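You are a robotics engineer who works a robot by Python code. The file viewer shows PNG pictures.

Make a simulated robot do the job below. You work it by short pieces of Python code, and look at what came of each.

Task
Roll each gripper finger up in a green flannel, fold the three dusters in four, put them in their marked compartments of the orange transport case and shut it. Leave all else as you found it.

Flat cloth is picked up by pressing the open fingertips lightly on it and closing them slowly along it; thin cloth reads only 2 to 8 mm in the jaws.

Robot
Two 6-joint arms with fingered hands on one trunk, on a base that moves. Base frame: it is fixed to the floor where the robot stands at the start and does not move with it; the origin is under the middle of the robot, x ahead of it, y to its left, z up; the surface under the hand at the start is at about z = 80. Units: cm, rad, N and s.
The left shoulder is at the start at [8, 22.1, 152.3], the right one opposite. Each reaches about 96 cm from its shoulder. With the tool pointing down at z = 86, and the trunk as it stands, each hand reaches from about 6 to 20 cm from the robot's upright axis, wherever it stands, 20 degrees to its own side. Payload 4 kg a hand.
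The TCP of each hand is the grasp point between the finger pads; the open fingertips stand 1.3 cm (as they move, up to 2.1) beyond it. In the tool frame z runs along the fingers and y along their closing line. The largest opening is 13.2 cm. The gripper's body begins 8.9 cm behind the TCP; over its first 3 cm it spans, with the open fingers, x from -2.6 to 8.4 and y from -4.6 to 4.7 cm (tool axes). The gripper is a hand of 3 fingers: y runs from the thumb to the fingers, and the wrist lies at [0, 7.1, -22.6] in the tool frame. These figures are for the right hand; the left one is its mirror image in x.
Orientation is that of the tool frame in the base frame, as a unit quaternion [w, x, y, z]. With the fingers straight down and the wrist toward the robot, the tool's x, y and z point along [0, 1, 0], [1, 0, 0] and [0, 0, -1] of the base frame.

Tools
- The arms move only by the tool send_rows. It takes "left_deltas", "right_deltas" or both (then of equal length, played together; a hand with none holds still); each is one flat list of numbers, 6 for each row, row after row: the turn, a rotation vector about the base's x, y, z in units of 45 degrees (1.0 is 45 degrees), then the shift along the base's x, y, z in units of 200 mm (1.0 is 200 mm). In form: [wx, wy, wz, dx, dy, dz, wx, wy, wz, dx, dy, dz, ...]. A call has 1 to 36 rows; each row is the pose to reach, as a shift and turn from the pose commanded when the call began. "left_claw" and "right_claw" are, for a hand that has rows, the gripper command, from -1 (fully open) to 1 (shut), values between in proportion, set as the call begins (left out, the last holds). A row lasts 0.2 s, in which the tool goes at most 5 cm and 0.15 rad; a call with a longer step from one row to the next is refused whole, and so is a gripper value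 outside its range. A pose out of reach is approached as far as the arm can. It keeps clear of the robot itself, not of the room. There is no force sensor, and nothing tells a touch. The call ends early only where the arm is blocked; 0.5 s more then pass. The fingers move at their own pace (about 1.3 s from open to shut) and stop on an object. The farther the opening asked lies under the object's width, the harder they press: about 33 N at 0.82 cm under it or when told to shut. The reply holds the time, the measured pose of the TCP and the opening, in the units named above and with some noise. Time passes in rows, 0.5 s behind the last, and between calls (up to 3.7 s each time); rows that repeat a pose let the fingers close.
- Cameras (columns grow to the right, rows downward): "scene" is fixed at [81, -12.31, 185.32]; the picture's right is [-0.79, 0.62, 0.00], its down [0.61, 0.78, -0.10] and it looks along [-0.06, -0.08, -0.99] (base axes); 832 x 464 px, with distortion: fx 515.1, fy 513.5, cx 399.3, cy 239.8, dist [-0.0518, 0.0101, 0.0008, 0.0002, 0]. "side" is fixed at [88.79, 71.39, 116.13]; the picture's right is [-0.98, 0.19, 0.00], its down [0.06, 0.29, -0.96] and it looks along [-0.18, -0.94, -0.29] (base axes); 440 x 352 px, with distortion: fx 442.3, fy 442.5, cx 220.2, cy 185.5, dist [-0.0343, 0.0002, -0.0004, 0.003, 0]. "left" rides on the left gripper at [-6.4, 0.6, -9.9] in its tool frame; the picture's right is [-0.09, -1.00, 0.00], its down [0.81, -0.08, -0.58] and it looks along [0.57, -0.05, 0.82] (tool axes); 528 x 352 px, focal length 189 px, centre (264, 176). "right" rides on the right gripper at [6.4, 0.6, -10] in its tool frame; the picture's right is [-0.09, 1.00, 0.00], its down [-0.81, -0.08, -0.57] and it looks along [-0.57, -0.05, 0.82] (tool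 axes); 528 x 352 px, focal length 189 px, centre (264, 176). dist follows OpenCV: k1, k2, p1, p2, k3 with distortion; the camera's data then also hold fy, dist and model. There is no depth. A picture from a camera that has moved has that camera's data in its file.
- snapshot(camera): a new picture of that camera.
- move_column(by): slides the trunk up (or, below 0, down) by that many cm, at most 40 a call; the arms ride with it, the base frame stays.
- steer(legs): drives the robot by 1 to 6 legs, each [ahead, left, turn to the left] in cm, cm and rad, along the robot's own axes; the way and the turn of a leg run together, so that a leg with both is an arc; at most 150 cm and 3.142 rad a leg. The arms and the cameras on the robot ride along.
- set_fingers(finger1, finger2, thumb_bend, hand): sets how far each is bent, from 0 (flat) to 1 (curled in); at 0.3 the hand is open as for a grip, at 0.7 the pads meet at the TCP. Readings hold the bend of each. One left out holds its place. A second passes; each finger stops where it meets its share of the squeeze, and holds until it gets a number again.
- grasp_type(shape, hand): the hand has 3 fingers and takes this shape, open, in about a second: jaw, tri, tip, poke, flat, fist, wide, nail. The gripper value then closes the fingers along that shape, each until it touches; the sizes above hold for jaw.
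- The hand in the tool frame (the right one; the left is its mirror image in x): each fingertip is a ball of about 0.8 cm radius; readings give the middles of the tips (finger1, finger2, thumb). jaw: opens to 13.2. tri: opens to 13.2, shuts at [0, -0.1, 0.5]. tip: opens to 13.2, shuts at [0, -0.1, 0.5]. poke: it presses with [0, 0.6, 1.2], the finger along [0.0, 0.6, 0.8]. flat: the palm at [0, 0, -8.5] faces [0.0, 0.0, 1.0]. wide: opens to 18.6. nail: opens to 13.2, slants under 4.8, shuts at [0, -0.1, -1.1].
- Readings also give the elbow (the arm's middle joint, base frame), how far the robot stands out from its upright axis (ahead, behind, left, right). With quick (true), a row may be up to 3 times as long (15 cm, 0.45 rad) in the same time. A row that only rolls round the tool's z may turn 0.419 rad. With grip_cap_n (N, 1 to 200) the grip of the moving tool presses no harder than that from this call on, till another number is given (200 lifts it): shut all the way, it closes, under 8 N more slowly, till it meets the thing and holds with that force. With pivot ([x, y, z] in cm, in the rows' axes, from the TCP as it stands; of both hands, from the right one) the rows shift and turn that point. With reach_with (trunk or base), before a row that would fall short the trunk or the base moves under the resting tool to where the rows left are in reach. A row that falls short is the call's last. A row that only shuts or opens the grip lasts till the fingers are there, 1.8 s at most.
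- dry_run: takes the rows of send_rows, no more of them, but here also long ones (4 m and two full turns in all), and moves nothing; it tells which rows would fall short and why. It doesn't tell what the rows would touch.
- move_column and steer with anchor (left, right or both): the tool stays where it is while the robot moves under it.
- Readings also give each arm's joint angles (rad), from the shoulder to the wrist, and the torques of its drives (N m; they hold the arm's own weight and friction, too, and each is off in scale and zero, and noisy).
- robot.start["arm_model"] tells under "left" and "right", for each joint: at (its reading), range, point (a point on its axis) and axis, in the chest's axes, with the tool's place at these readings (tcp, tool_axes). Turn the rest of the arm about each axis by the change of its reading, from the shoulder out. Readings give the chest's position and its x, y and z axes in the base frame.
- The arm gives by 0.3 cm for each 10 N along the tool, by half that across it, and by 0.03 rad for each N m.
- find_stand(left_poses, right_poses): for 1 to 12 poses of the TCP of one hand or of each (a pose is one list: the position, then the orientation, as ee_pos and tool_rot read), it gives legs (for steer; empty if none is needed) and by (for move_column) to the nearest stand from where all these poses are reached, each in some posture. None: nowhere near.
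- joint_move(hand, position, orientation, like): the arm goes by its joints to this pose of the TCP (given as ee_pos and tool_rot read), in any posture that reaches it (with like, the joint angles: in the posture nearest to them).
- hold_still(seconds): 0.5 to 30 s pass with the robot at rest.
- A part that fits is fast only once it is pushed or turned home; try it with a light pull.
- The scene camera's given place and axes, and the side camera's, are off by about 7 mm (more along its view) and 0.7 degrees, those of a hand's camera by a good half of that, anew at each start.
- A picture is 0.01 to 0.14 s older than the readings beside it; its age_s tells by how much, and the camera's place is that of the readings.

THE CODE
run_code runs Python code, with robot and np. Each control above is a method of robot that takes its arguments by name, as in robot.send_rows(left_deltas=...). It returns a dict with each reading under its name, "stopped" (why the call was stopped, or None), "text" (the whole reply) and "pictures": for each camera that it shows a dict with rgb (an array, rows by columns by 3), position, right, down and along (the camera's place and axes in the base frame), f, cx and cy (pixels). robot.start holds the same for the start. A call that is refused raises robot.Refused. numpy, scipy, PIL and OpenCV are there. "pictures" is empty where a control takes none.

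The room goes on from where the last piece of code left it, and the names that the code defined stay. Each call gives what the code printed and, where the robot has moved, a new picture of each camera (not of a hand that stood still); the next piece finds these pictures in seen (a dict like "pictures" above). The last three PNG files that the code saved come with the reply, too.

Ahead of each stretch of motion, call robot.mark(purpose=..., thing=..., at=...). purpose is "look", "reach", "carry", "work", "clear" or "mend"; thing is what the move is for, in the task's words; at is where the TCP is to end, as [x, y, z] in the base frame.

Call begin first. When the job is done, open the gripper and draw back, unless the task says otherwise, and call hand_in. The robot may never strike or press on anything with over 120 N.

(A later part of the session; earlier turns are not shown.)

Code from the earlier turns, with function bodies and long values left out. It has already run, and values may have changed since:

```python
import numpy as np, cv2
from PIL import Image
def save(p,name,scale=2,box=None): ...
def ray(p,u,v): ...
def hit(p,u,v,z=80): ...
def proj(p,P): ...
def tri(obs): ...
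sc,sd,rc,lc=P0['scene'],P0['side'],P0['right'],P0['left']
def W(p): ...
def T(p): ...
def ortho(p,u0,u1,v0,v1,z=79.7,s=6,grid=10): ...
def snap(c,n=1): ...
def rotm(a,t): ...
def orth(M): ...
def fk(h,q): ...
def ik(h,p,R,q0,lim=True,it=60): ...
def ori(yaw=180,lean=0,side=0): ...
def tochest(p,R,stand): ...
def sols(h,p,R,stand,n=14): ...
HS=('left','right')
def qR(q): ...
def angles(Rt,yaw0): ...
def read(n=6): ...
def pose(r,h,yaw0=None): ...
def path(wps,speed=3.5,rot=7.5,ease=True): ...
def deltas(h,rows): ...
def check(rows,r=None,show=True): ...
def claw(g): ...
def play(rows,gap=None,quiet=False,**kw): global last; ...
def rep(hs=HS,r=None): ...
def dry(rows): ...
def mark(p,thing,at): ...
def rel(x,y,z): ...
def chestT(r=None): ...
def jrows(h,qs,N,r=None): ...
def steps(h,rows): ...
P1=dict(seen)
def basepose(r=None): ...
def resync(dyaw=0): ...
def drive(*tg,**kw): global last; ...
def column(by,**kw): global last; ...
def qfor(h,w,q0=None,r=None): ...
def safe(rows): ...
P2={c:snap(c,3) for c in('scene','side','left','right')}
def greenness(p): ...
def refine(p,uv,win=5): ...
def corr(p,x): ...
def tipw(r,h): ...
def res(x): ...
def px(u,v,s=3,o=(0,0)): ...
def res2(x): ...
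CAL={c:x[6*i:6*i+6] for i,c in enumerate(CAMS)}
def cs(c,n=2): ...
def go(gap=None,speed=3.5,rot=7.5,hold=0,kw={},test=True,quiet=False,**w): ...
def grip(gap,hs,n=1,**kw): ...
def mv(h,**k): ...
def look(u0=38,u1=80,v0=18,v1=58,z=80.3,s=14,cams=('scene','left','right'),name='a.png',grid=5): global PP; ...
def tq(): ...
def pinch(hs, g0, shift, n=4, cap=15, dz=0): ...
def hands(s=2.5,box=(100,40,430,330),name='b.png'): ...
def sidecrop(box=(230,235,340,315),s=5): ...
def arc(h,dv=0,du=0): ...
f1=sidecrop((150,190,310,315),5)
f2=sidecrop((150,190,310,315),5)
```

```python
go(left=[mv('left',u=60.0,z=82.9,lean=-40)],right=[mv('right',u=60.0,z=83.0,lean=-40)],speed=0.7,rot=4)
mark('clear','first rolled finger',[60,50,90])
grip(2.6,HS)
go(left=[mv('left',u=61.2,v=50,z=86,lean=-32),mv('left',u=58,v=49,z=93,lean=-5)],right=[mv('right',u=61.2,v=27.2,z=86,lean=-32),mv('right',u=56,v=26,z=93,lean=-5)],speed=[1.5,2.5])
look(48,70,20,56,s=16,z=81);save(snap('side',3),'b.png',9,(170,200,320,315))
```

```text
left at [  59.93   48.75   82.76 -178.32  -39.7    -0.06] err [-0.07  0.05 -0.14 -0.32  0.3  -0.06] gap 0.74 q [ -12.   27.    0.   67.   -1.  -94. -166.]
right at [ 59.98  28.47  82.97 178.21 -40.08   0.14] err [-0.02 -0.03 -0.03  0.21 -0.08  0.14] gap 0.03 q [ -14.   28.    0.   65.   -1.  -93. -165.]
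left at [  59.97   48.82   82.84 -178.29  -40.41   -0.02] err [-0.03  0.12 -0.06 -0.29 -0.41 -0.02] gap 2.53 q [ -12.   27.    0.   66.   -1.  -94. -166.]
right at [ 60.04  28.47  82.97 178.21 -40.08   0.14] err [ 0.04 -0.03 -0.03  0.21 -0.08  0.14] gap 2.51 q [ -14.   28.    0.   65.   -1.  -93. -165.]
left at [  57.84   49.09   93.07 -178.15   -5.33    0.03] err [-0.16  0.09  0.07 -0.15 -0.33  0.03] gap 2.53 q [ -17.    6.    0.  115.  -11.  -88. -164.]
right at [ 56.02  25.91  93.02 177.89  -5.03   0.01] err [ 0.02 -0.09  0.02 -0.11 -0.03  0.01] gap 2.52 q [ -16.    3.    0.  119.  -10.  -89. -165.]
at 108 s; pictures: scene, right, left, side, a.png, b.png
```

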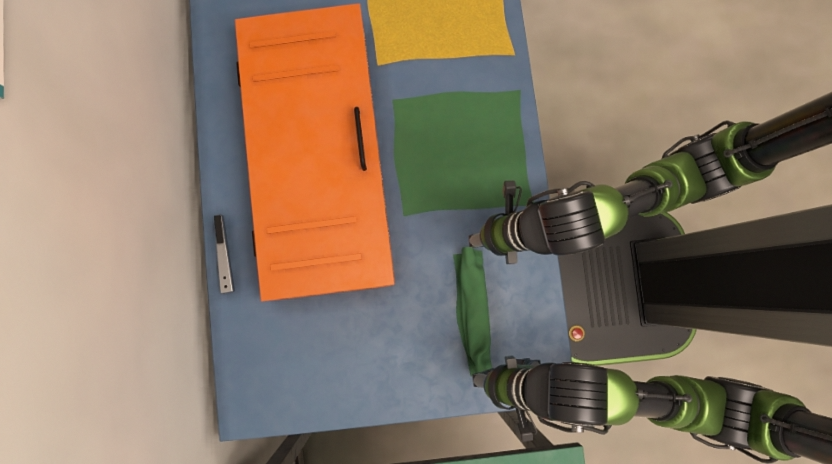

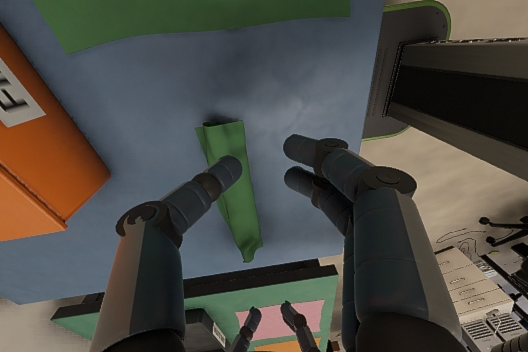

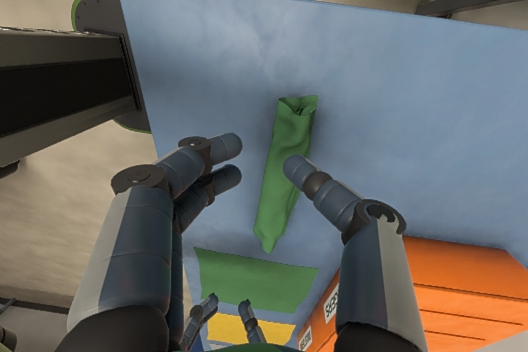

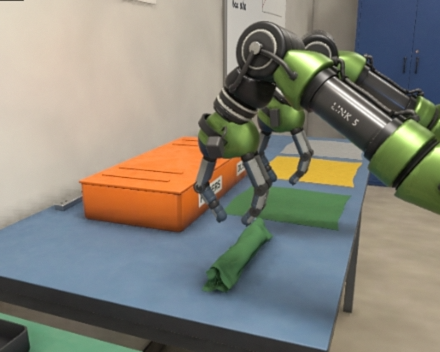

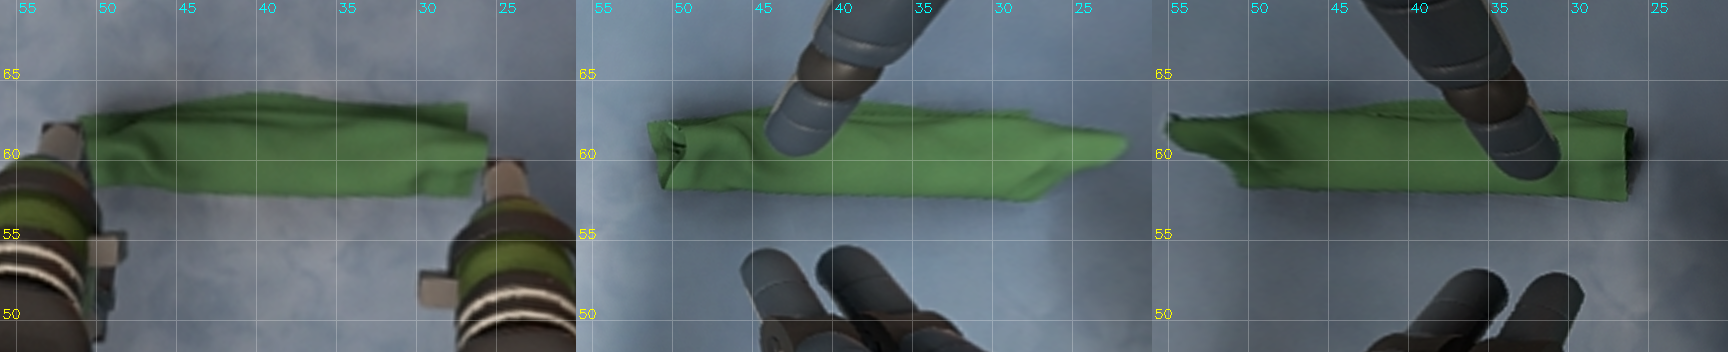

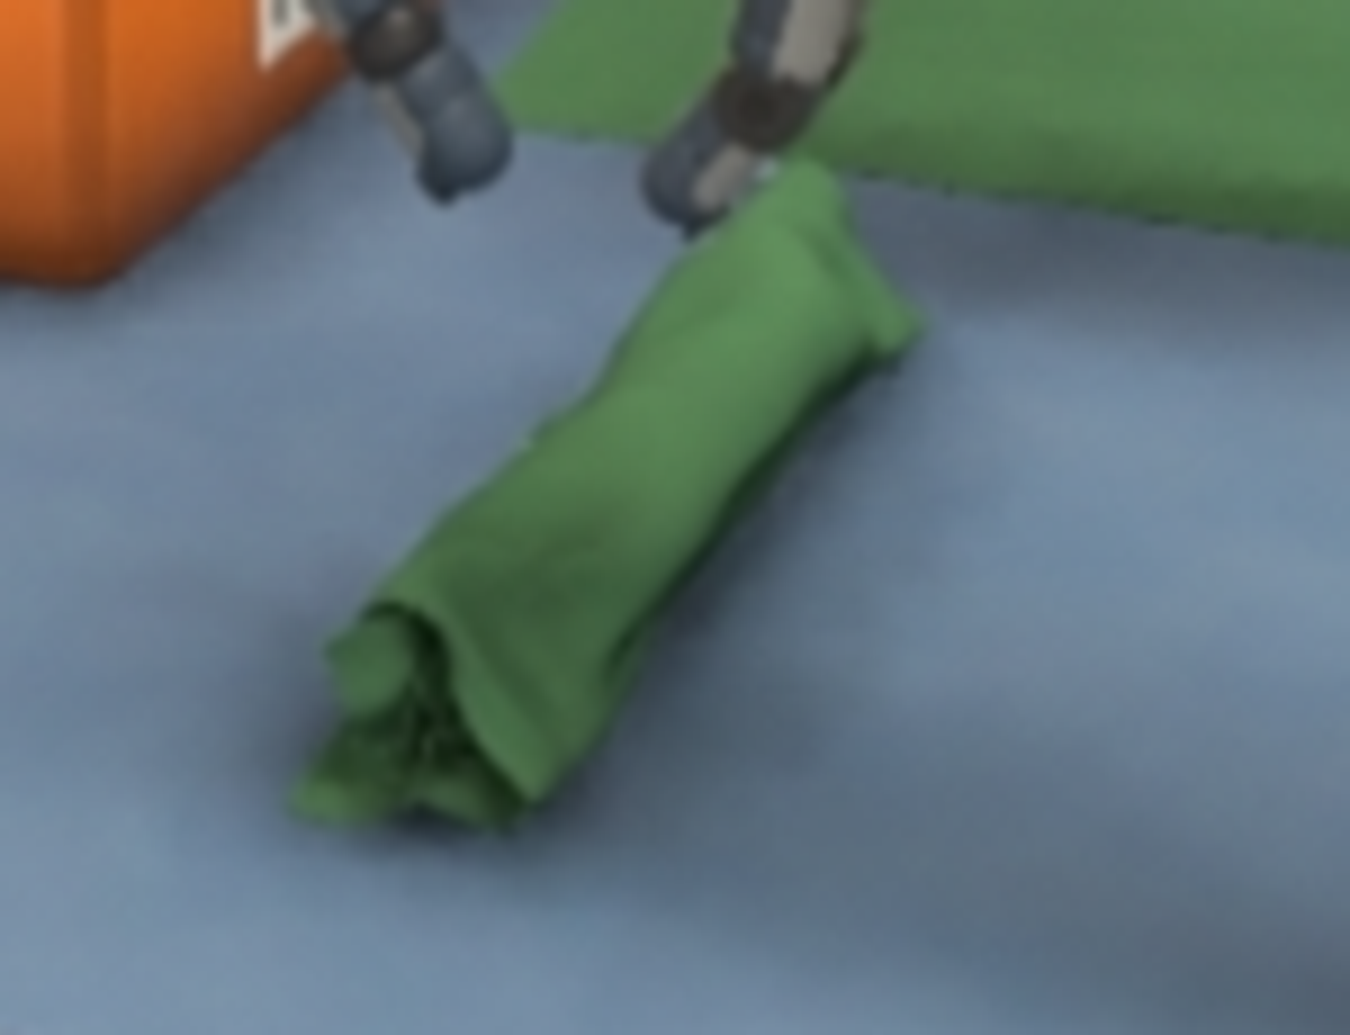

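```python
SC=cs('scene',4);SD=cs('side',4)
a=np.array(Image.fromarray(SC['rgb']).crop((0,60,60,130)).resize((600,700),Image.LANCZOS))
b=np.array(Image.fromarray(SD['rgb']).crop((110,0,180,70)).resize((700,700),Image.LANCZOS))
Image.fromarray(np.hstack([a,b])).save('a.png')
save(P1['right'],'b.png',3);save(P1['left'],'c.png',3)
```

```text
at 108 s; pictures: a.png, b.png, c.png
```

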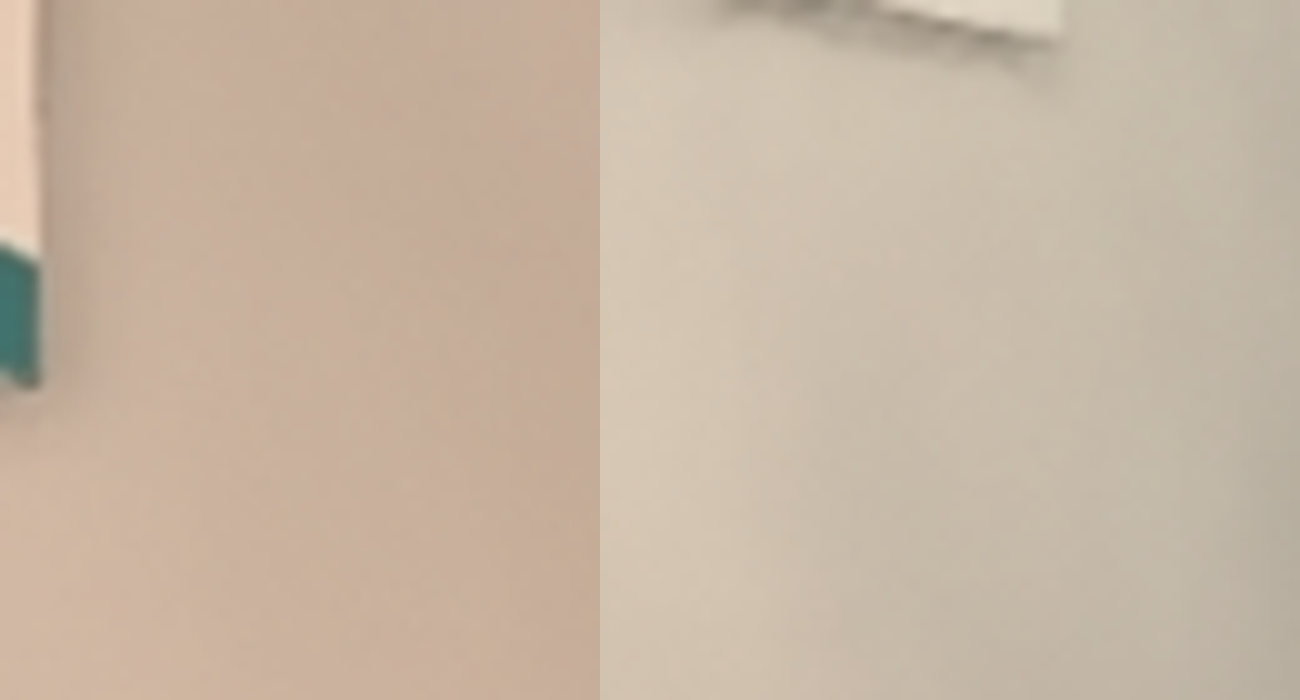

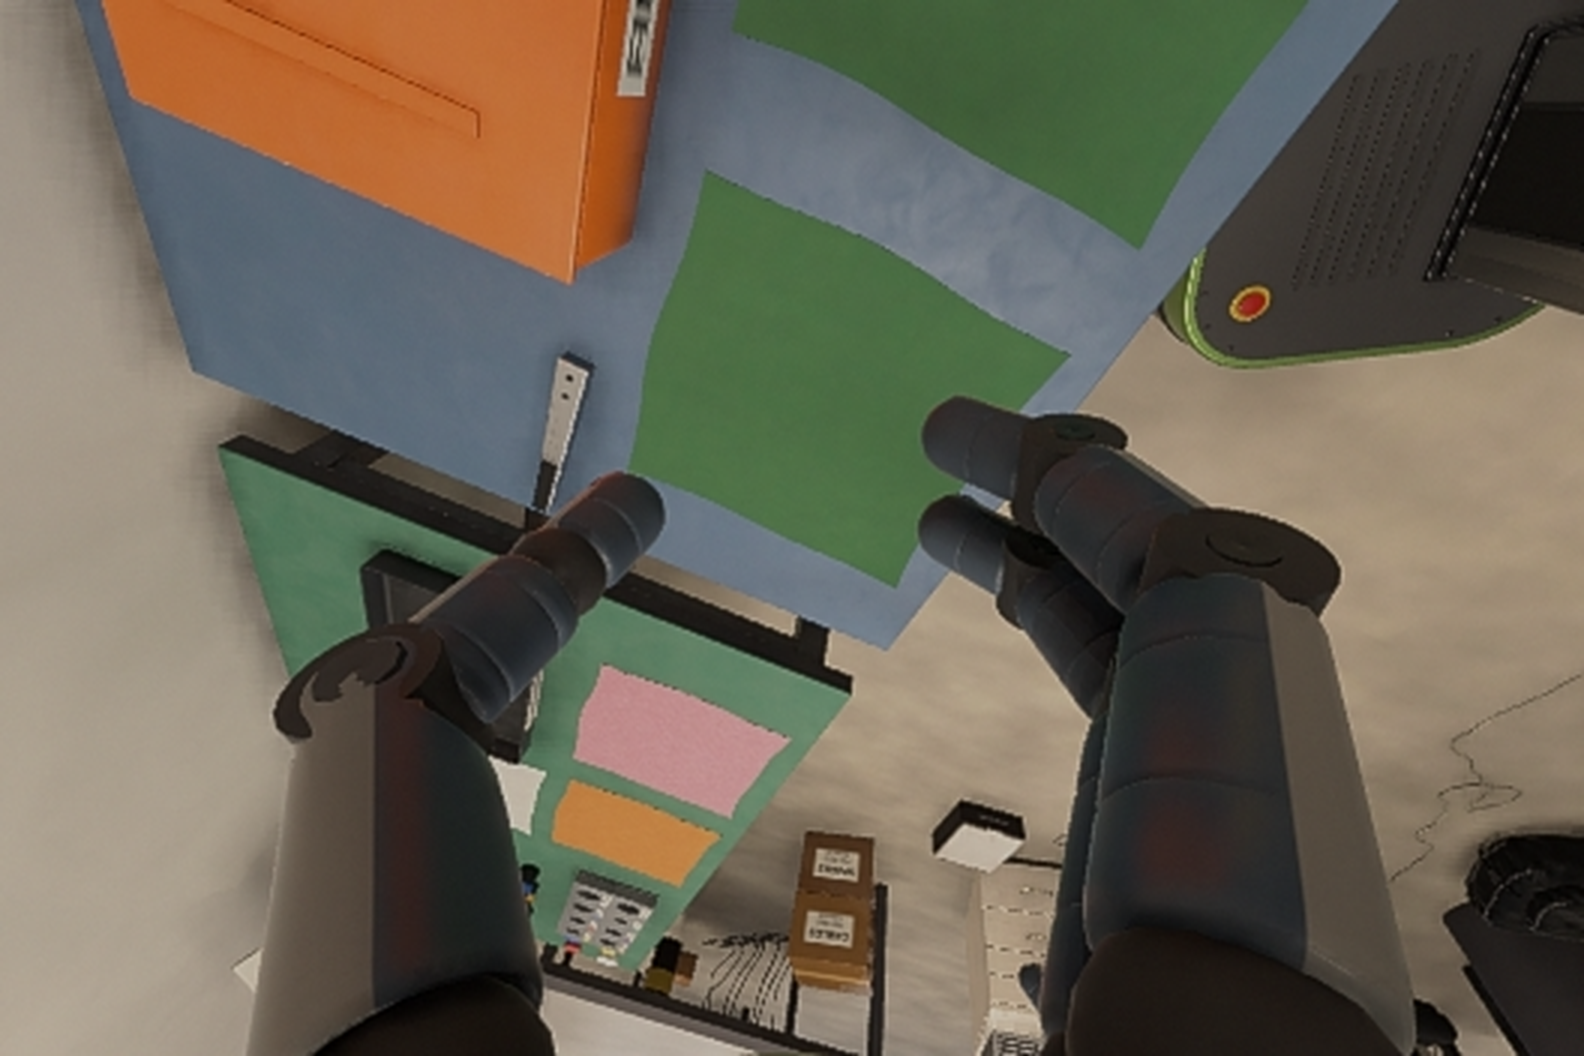

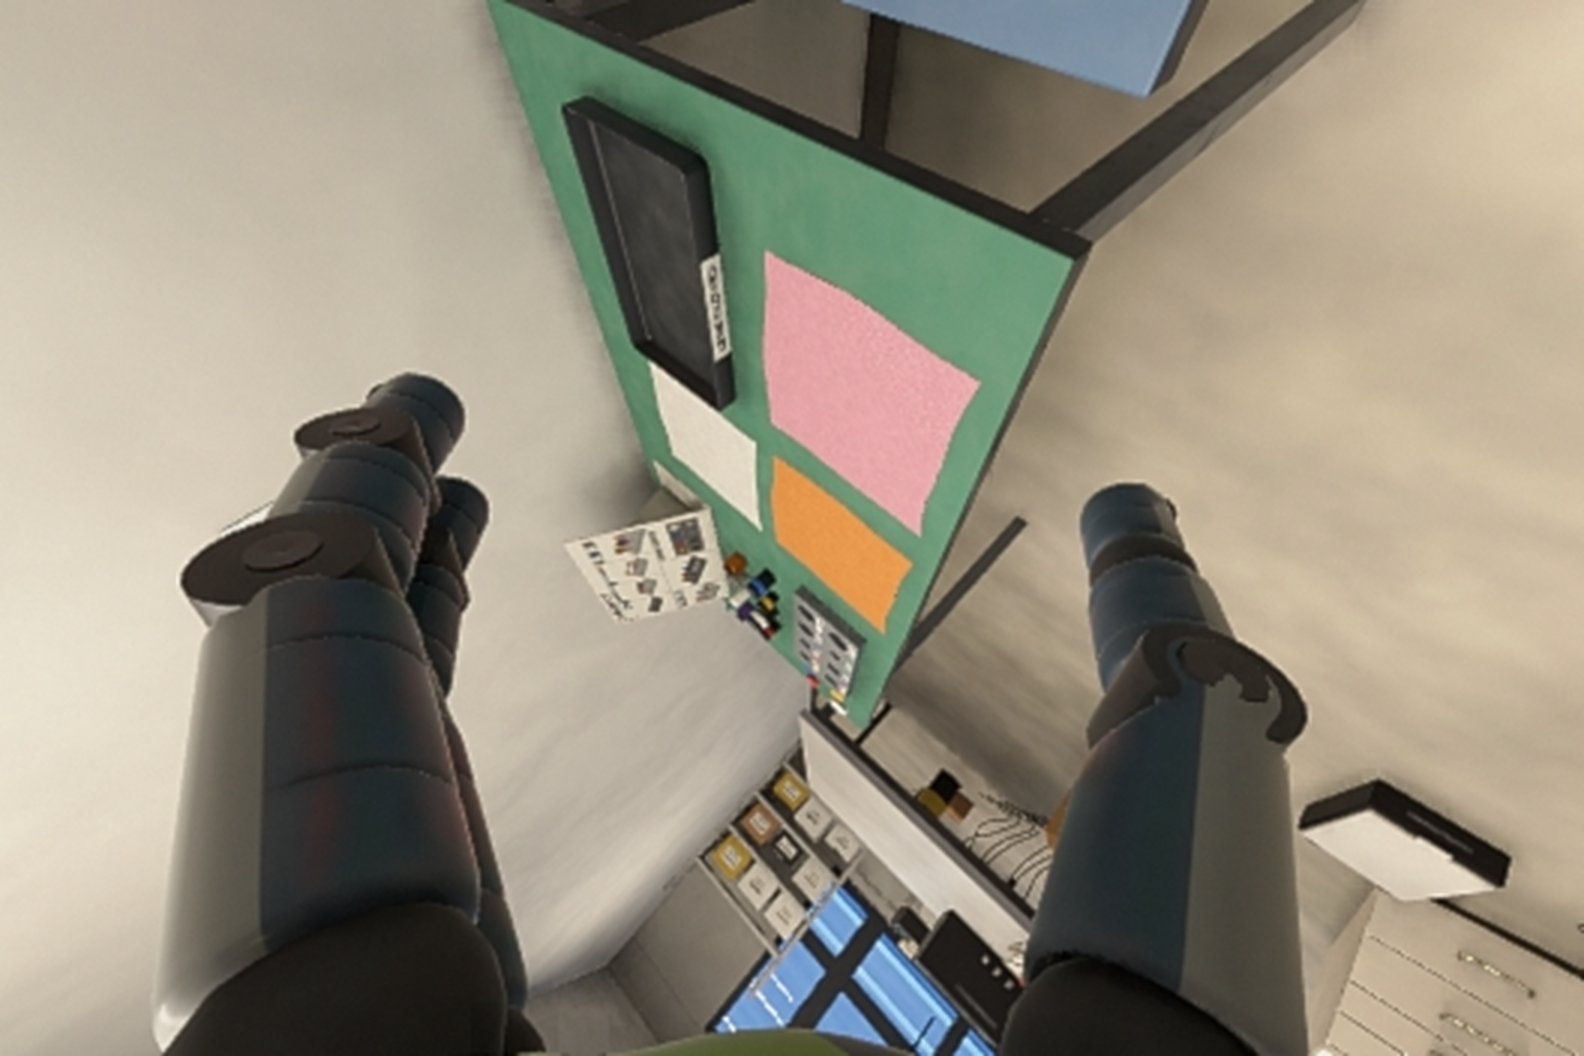

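```python
def tri_uz(obs):
    A=[];b=[]
    for p,u,v in obs:
        o,d=ray(p,u,v);o=T(o);d=T(d);n=np.array([-d[2],d[0]]);n/=np.linalg.norm(n);A.append(n);b.append(n@o[[0,2]])
    return np.linalg.lstsq(np.array(A),np.array(b),rcond=None)[0]
print('wall',tri_uz([(SC,3.5,98),(SD,155.5,3.5)]))
R1=corr(P1['right'],CAL['right']);Lp=corr(P2['left'],CAL['left']);RC=corr(rc,CAL['right'])
for n,o in {'lid NL':[(SC,393.6,284.3),(SD,180,193),(R1,*px(571,283)),(Lp,*px(672,897))],'lid FL':[(SC,261.2,300.7),(SD,79,181.3),(R1,*px(131,97)),(Lp,*px(1345,922))],
 'lid NR':[(SC,359.7,3.8),(SD,255,140.7),(RC,*px(761,889))],'lid FR':[(SC,235.2,19.2),(SD,181.3,136.7)],'table FL':[(SC,219.8,440.7),(R1,*px(193,371))],
 'hL':[(SC,364.2,168.2),(SD,207.7,150.3)],'hR':[(SC,356.7,108.2),(SD,221.7,143.7)]}.items():
    X,e=tri(o);print(n,T(X),e)
print('case bottom left side',T(hit(Lp,*px(712,702),80)),T(hit(Lp,*px(1060,714),80)))
print('bottom FL',T(hit(SD,40+45.5,180+37.5,80)),'front',T(hit(R1,*px(633,238),80)),T(hit(R1,*px(671,0),80)),T(hit(RC,*px(1285,0),80)),T(hit(RC,*px(790,680),80)))
Image.fromarray(ortho(SC,70,120,-30,40,z=88.9,s=20,grid=5)).save('a.png')
```

```text
wall [115.82 132.11]
lid NL [75.89 31.78 89.04] [0.07, 0.06, 0.01, 0.04]
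lid FL [100.64  32.42  89.14] [0.03, 0.14, 0.12, 0.06]
lid NR [ 77.2  -23.63  89.39] [0.02, 0.09, 0.08]
lid FR [102.26 -23.05  89.15] [0.32, 0.32]
table FL [113.45  59.31  80.23] [0.02, 0.02]
hL [78.99 10.34 93.16] [0.18, 0.18]
hR [79.56 -1.16 92.58] [0.03, 0.03]
case bottom left side [76.21 30.91 80.  ] [93.67 31.71 80.  ]
bottom FL [100.73  31.18  80.  ] front [75.97 30.9  80.  ] [76.41 17.98 80.  ] [76.64  9.15 80.  ] [ 77.27 -21.    80.  ]
at 108 s; pictures: a.png
```

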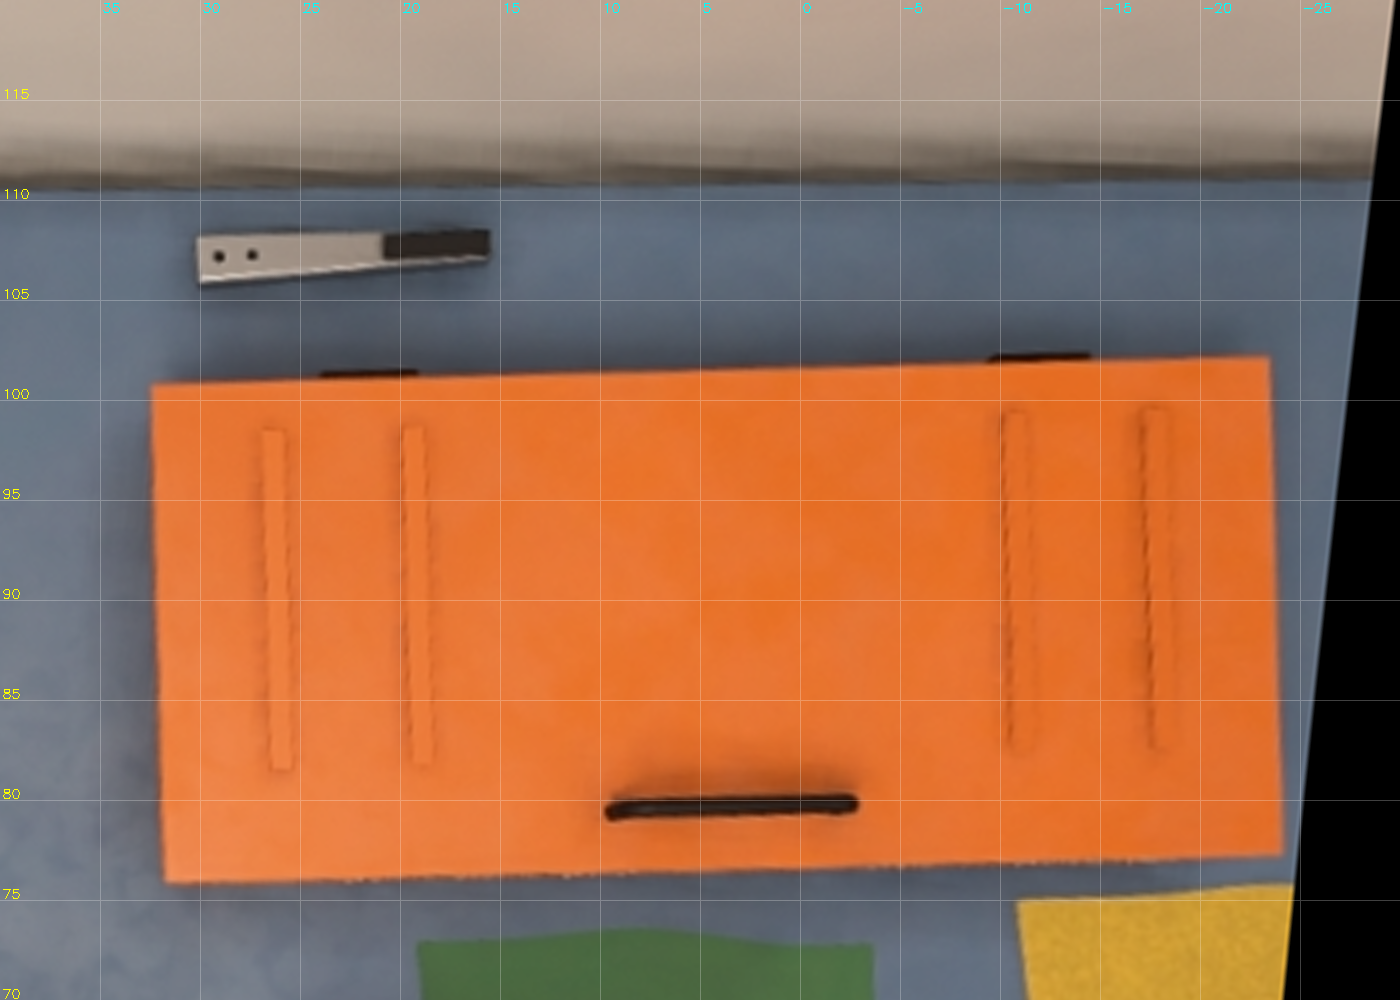

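```python
mark('reach','second gripper finger, behind the case',[88,22,100])
go(left=[[64,49,100,-178,4,0]],right=[[52,26,99,176,0,0]],gap={'left':3.4,'right':3.6})
drive((11,14),(32.5,12))
```

```text
left at [  63.87   49.2   100.02 -178.15    3.8    -0.06] err [-0.13  0.2   0.02 -0.15 -0.2  -0.06] gap 3.31 q [ -16.   14.    0.  116.  -12.  -88. -167.]
right at [ 52.01  25.95  98.9  176.05   0.06  -0.1 ] err [ 0.01 -0.05 -0.1   0.05  0.06 -0.1 ] gap 3.47 q [ -20.    0.    0.  133.  -15.  -95. -163.]
[[3.7143748129115095, -24.27093801894768, 0.007258651605831612], [21.5, -2.0, 0.0]] None base [31.97 11.71  0.27]
left at [  88.58   23.24  100.16 -177.38    3.9    -0.04] err [0. 0. 0. 0. 0. 0.] gap 3.31 q [ -16.   14.    0.  116.  -12.  -88. -167.]
right at [ 77.05   0.04  98.93 176.56  -0.04  -0.16] err [0. 0. 0. 0. 0. 0.] gap 3.49 q [ -20.    0.    0.  133.  -15.  -95. -163.]
at 113 s; pictures: scene, right, left, side
```

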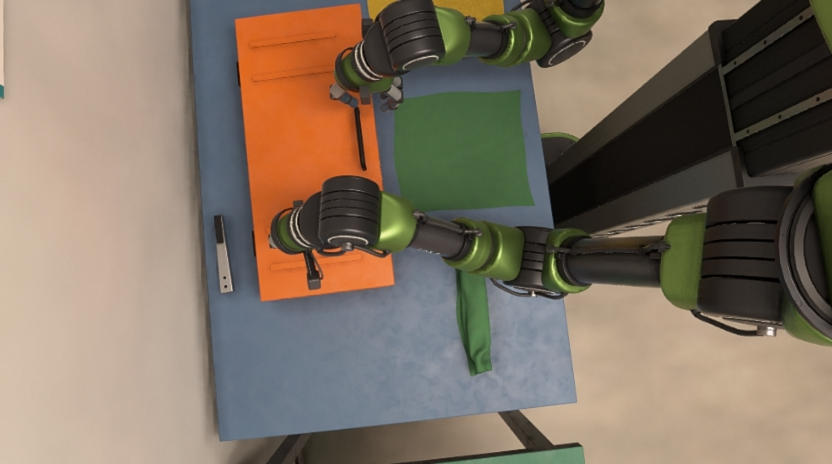

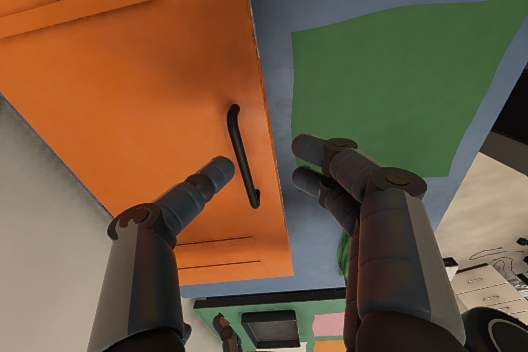

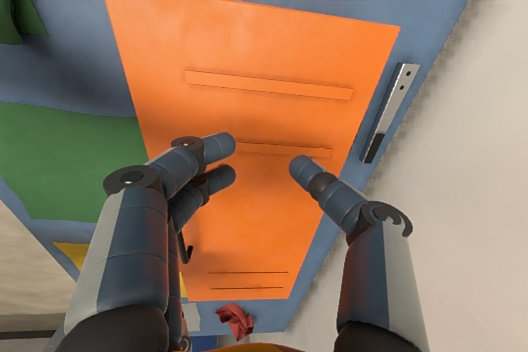

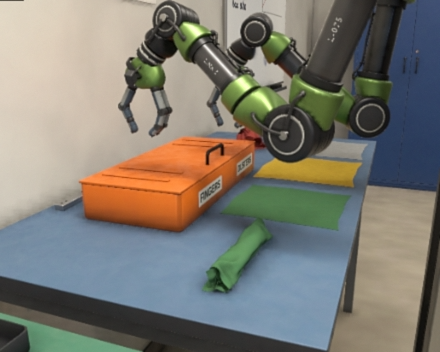

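```python
PH={c:cs(c,3) for c in HS}
mark('reach','second gripper finger, behind the case',[109.2,22.5,86])
go(left=[[102,22.8,96,-178,6,0],[108.6,22.5,91.5,-180,8,0],[109.1,22.5,86,-180,8,0]],speed=[3.5,3,1.8]);tq()
L=cs('left',3);save(L,'b.png',3)
Image.fromarray(np.hstack([ortho(L,98,120,8,38,z=81.65,s=26,grid=2),ortho(PH['left'],98,120,8,38,z=81.65,s=26,grid=2)])).save('a.png')
save(snap('side',3),'c.png',7,(20,90,180,240))
```

```text
left at [ 109.25   22.35   85.81 -180.15    7.86    0.02] err [ 0.15 -0.15 -0.19 -0.15 -0.14  0.02] gap 3.3 q [ -11.   37.    0.   54.  -12.  -44. -164.]
tq [ 0.66 15.2   0.23 12.55  0.01  1.06  0.23] [-0.96  8.9  -0.42  3.53 -0.15  0.44  0.11]
tips [-1.16  2.47  0.59  1.19  2.48  0.59 -0.05 -2.59  0.46] [ 1.17  2.66  0.51 -1.23  2.59  0.52 -0.03 -2.83  0.5 ]
at 116 s; pictures: scene, left, side, b.png, a.png, c.png
```

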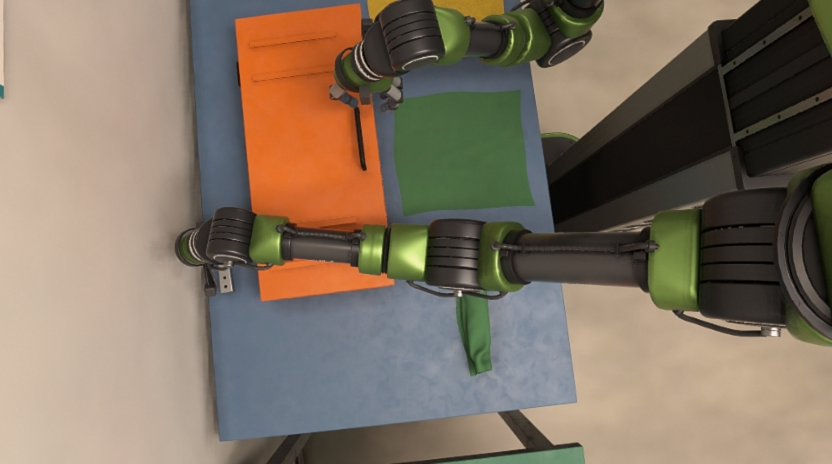

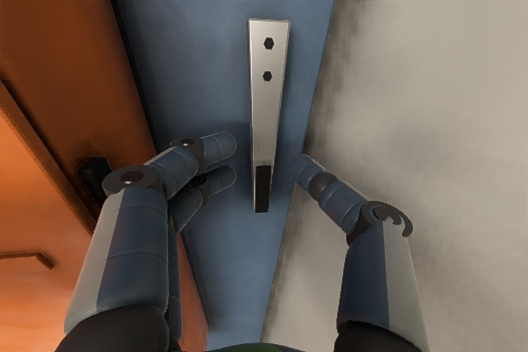

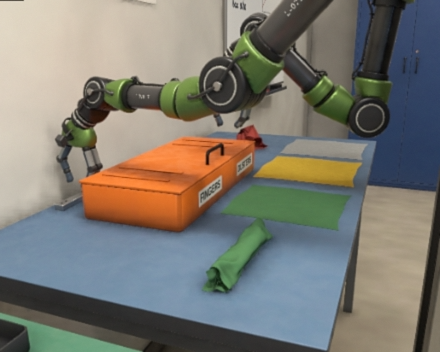

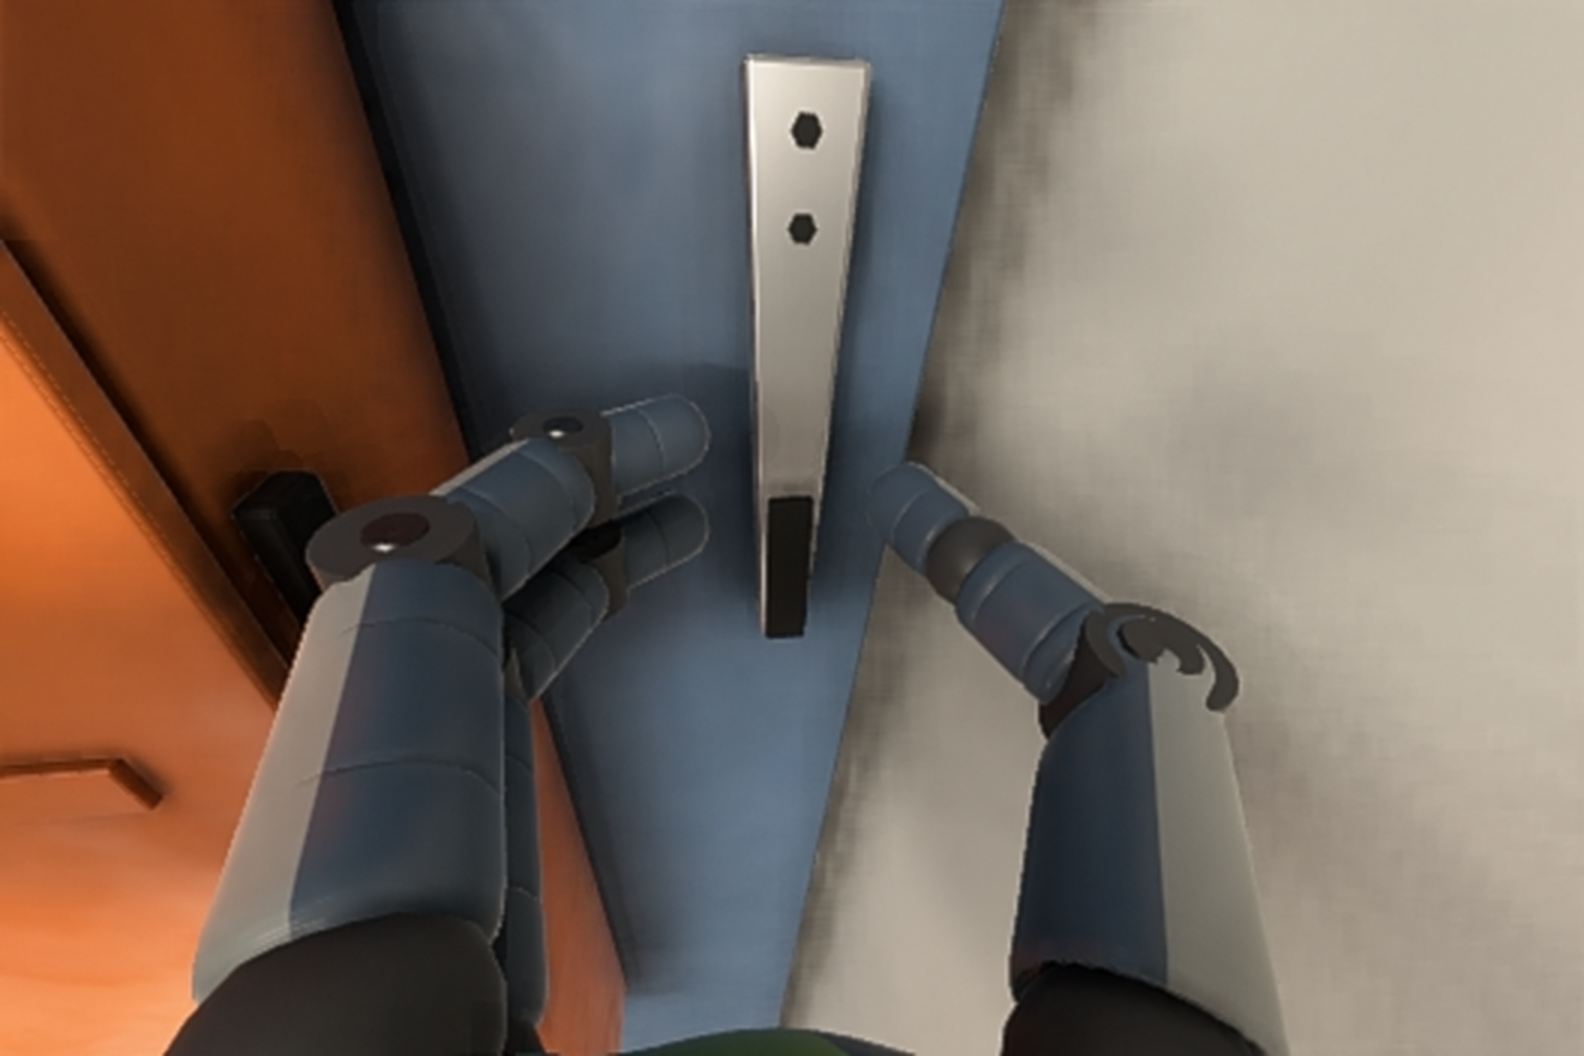

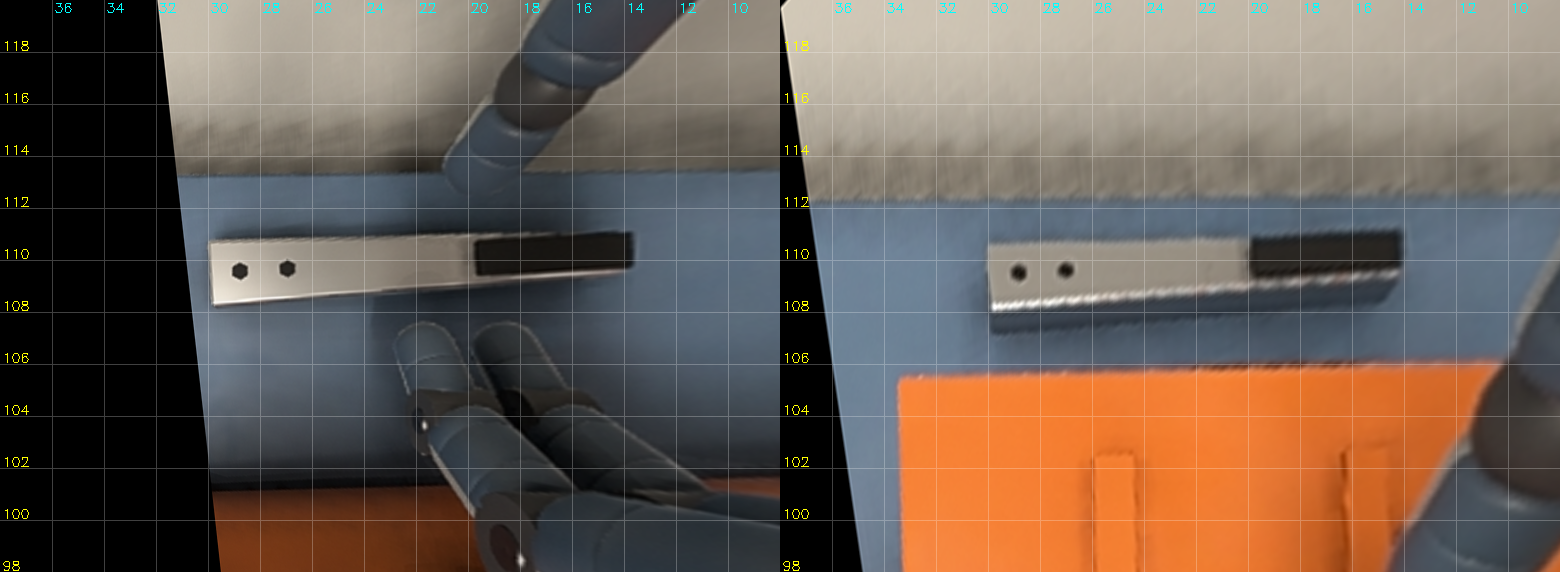

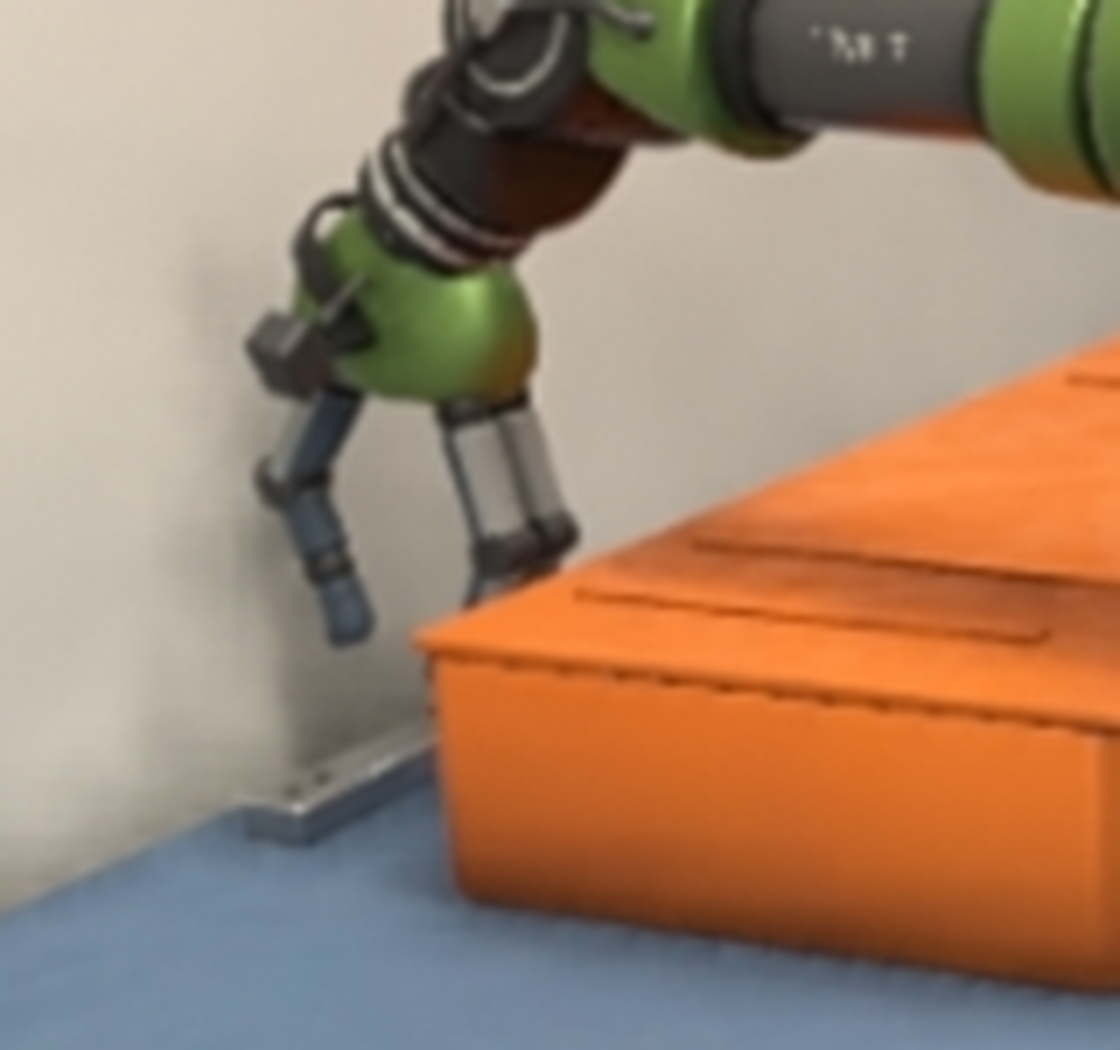

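```python
mark('reach','second gripper finger, behind the case',[108.9,22.6,81.6])
go(left=[[109.3,22.6,83.5,-178,8,0],[109.3,22.6,82.0,-177.5,7.5,0],[108.8,22.6,81.7,-177.5,3.5,0]],speed=[1.2,0.8,0.5],rot=2);tq()
grip(0,['left'],grip_cap_n=20);tq()
```

```text
left at [ 108.95   22.68   81.42 -177.7     3.28   -0.09] err [ 0.15  0.08 -0.28 -0.2  -0.22 -0.09] gap 3.41 q [ -11.   43.    0.   38.  -14.  -39. -159.]
tq [ 0.82 15.1  -0.35 10.72  0.08  0.43  0.12] [-1.14  8.82 -0.33  3.83 -0.14  0.37  0.12]
tips [-1.23  2.42  0.52  1.2   2.55  0.54 -0.05 -2.59  0.46] [ 1.17  2.66  0.51 -1.23  2.59  0.52 -0.03 -2.83  0.5 ]
left at [ 108.95   22.68   81.38 -177.7     3.28   -0.09] err [ 0.15  0.08 -0.32 -0.2  -0.22 -0.09] gap 1.95 q [ -11.   43.    0.   38.  -14.  -39. -159.]
tq [ 1.22 16.05 -0.37 12.69  0.01  0.88  0.27] [-1.07  8.55 -0.42  3.67 -0.15  0.42  0.09]
tips [-1.18  1.    0.53  1.25  0.83  0.55  0.08 -2.43  0.28] [ 1.17  2.66  0.51 -1.23  2.59  0.52 -0.03 -2.83  0.5 ]
at 121 s; pictures: scene, left, side
```

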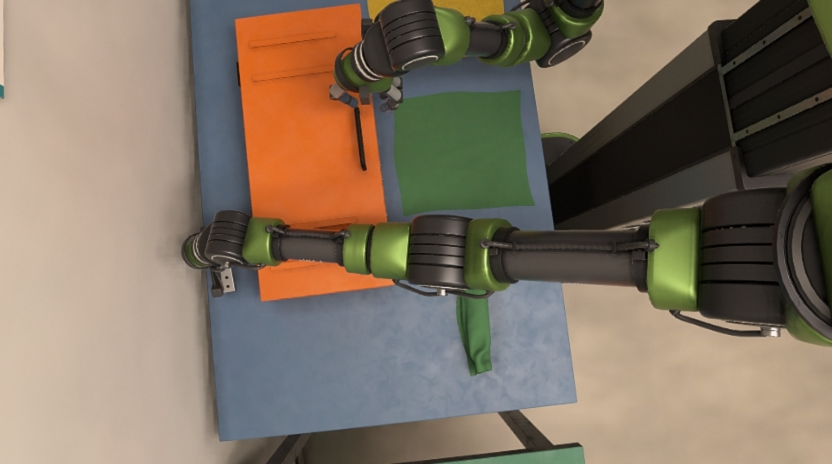

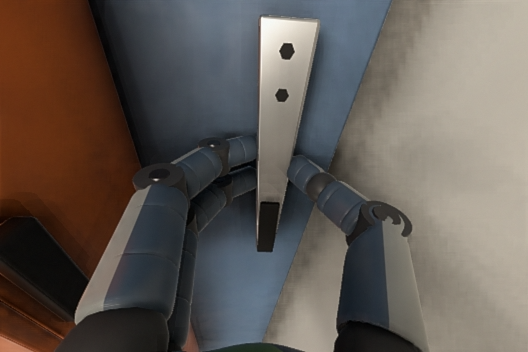

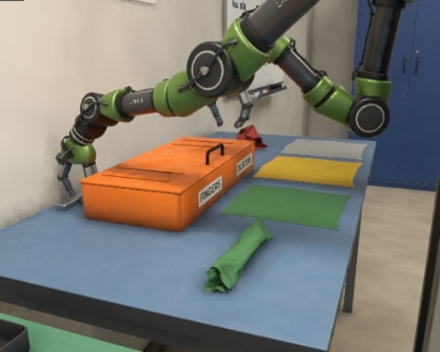

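```python
mark('carry','second gripper finger to the right flannel',[88,22,96])
go(left=[[108.8,22.6,85,-177.5,3.5,0],[108.3,22.6,92,-177.5,3.5,0],[101,22,95.5,-177.5,3.5,0],[88,20,96,-177.5,3.5,0]],
   right=[mv('right',dv=-.5),mv('right',dv=-2,dyaw=-3),mv('right',dv=-4,dyaw=-6),mv('right',v=-6,yaw=167,z=97)],speed=[1.2,2,3,3.5]);tq()
drive((7,5.7))
L=cs('left',2);save(L,'a.png',2)
```

```text
left at [  88.03   20.03   96.12 -177.7     3.28   -0.09] err [ 0.03  0.03  0.12 -0.2  -0.22 -0.09] gap 1.95 q [ -20.   12.    0.  112.  -15.  -83. -162.]
right at [ 77.08  -6.09  96.85 167.12  -0.28  -0.2 ] err [ 0.03 -0.09 -0.15  0.12 -0.24 -0.04] gap 3.49 q [ -11.   -3.    0.  133.  -15.  -92. -162.]
tq [ 0.48  9.04  0.06 12.49  0.09  0.83  0.19] [-1.29  7.18 -0.32  4.32 -0.2   0.48  0.1 ]
tips [-1.18  1.    0.53  1.25  0.83  0.55  0.   -2.31  0.36] [ 1.17  2.66  0.51 -1.23  2.59  0.52 -0.03 -2.83  0.5 ]
[[-24.97803297656247, -5.941277676336403, -0.004741348394168288]] None base [ 7.07  5.49 -0.07]
left at [  63.3    14.07   96.08 -177.95    3.23    0.02] err [0. 0. 0. 0. 0. 0.] gap 1.89 q [ -20.   12.    0.  112.  -15.  -83. -162.]
right at [ 52.01 -12.2   96.75 167.07  -0.28  -0.2 ] err [0. 0. 0. 0. 0. 0.] gap 3.49 q [ -11.   -4.    0.  133.  -15.  -92. -162.]
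at 127 s; pictures: scene, right, left, side, a.png
```

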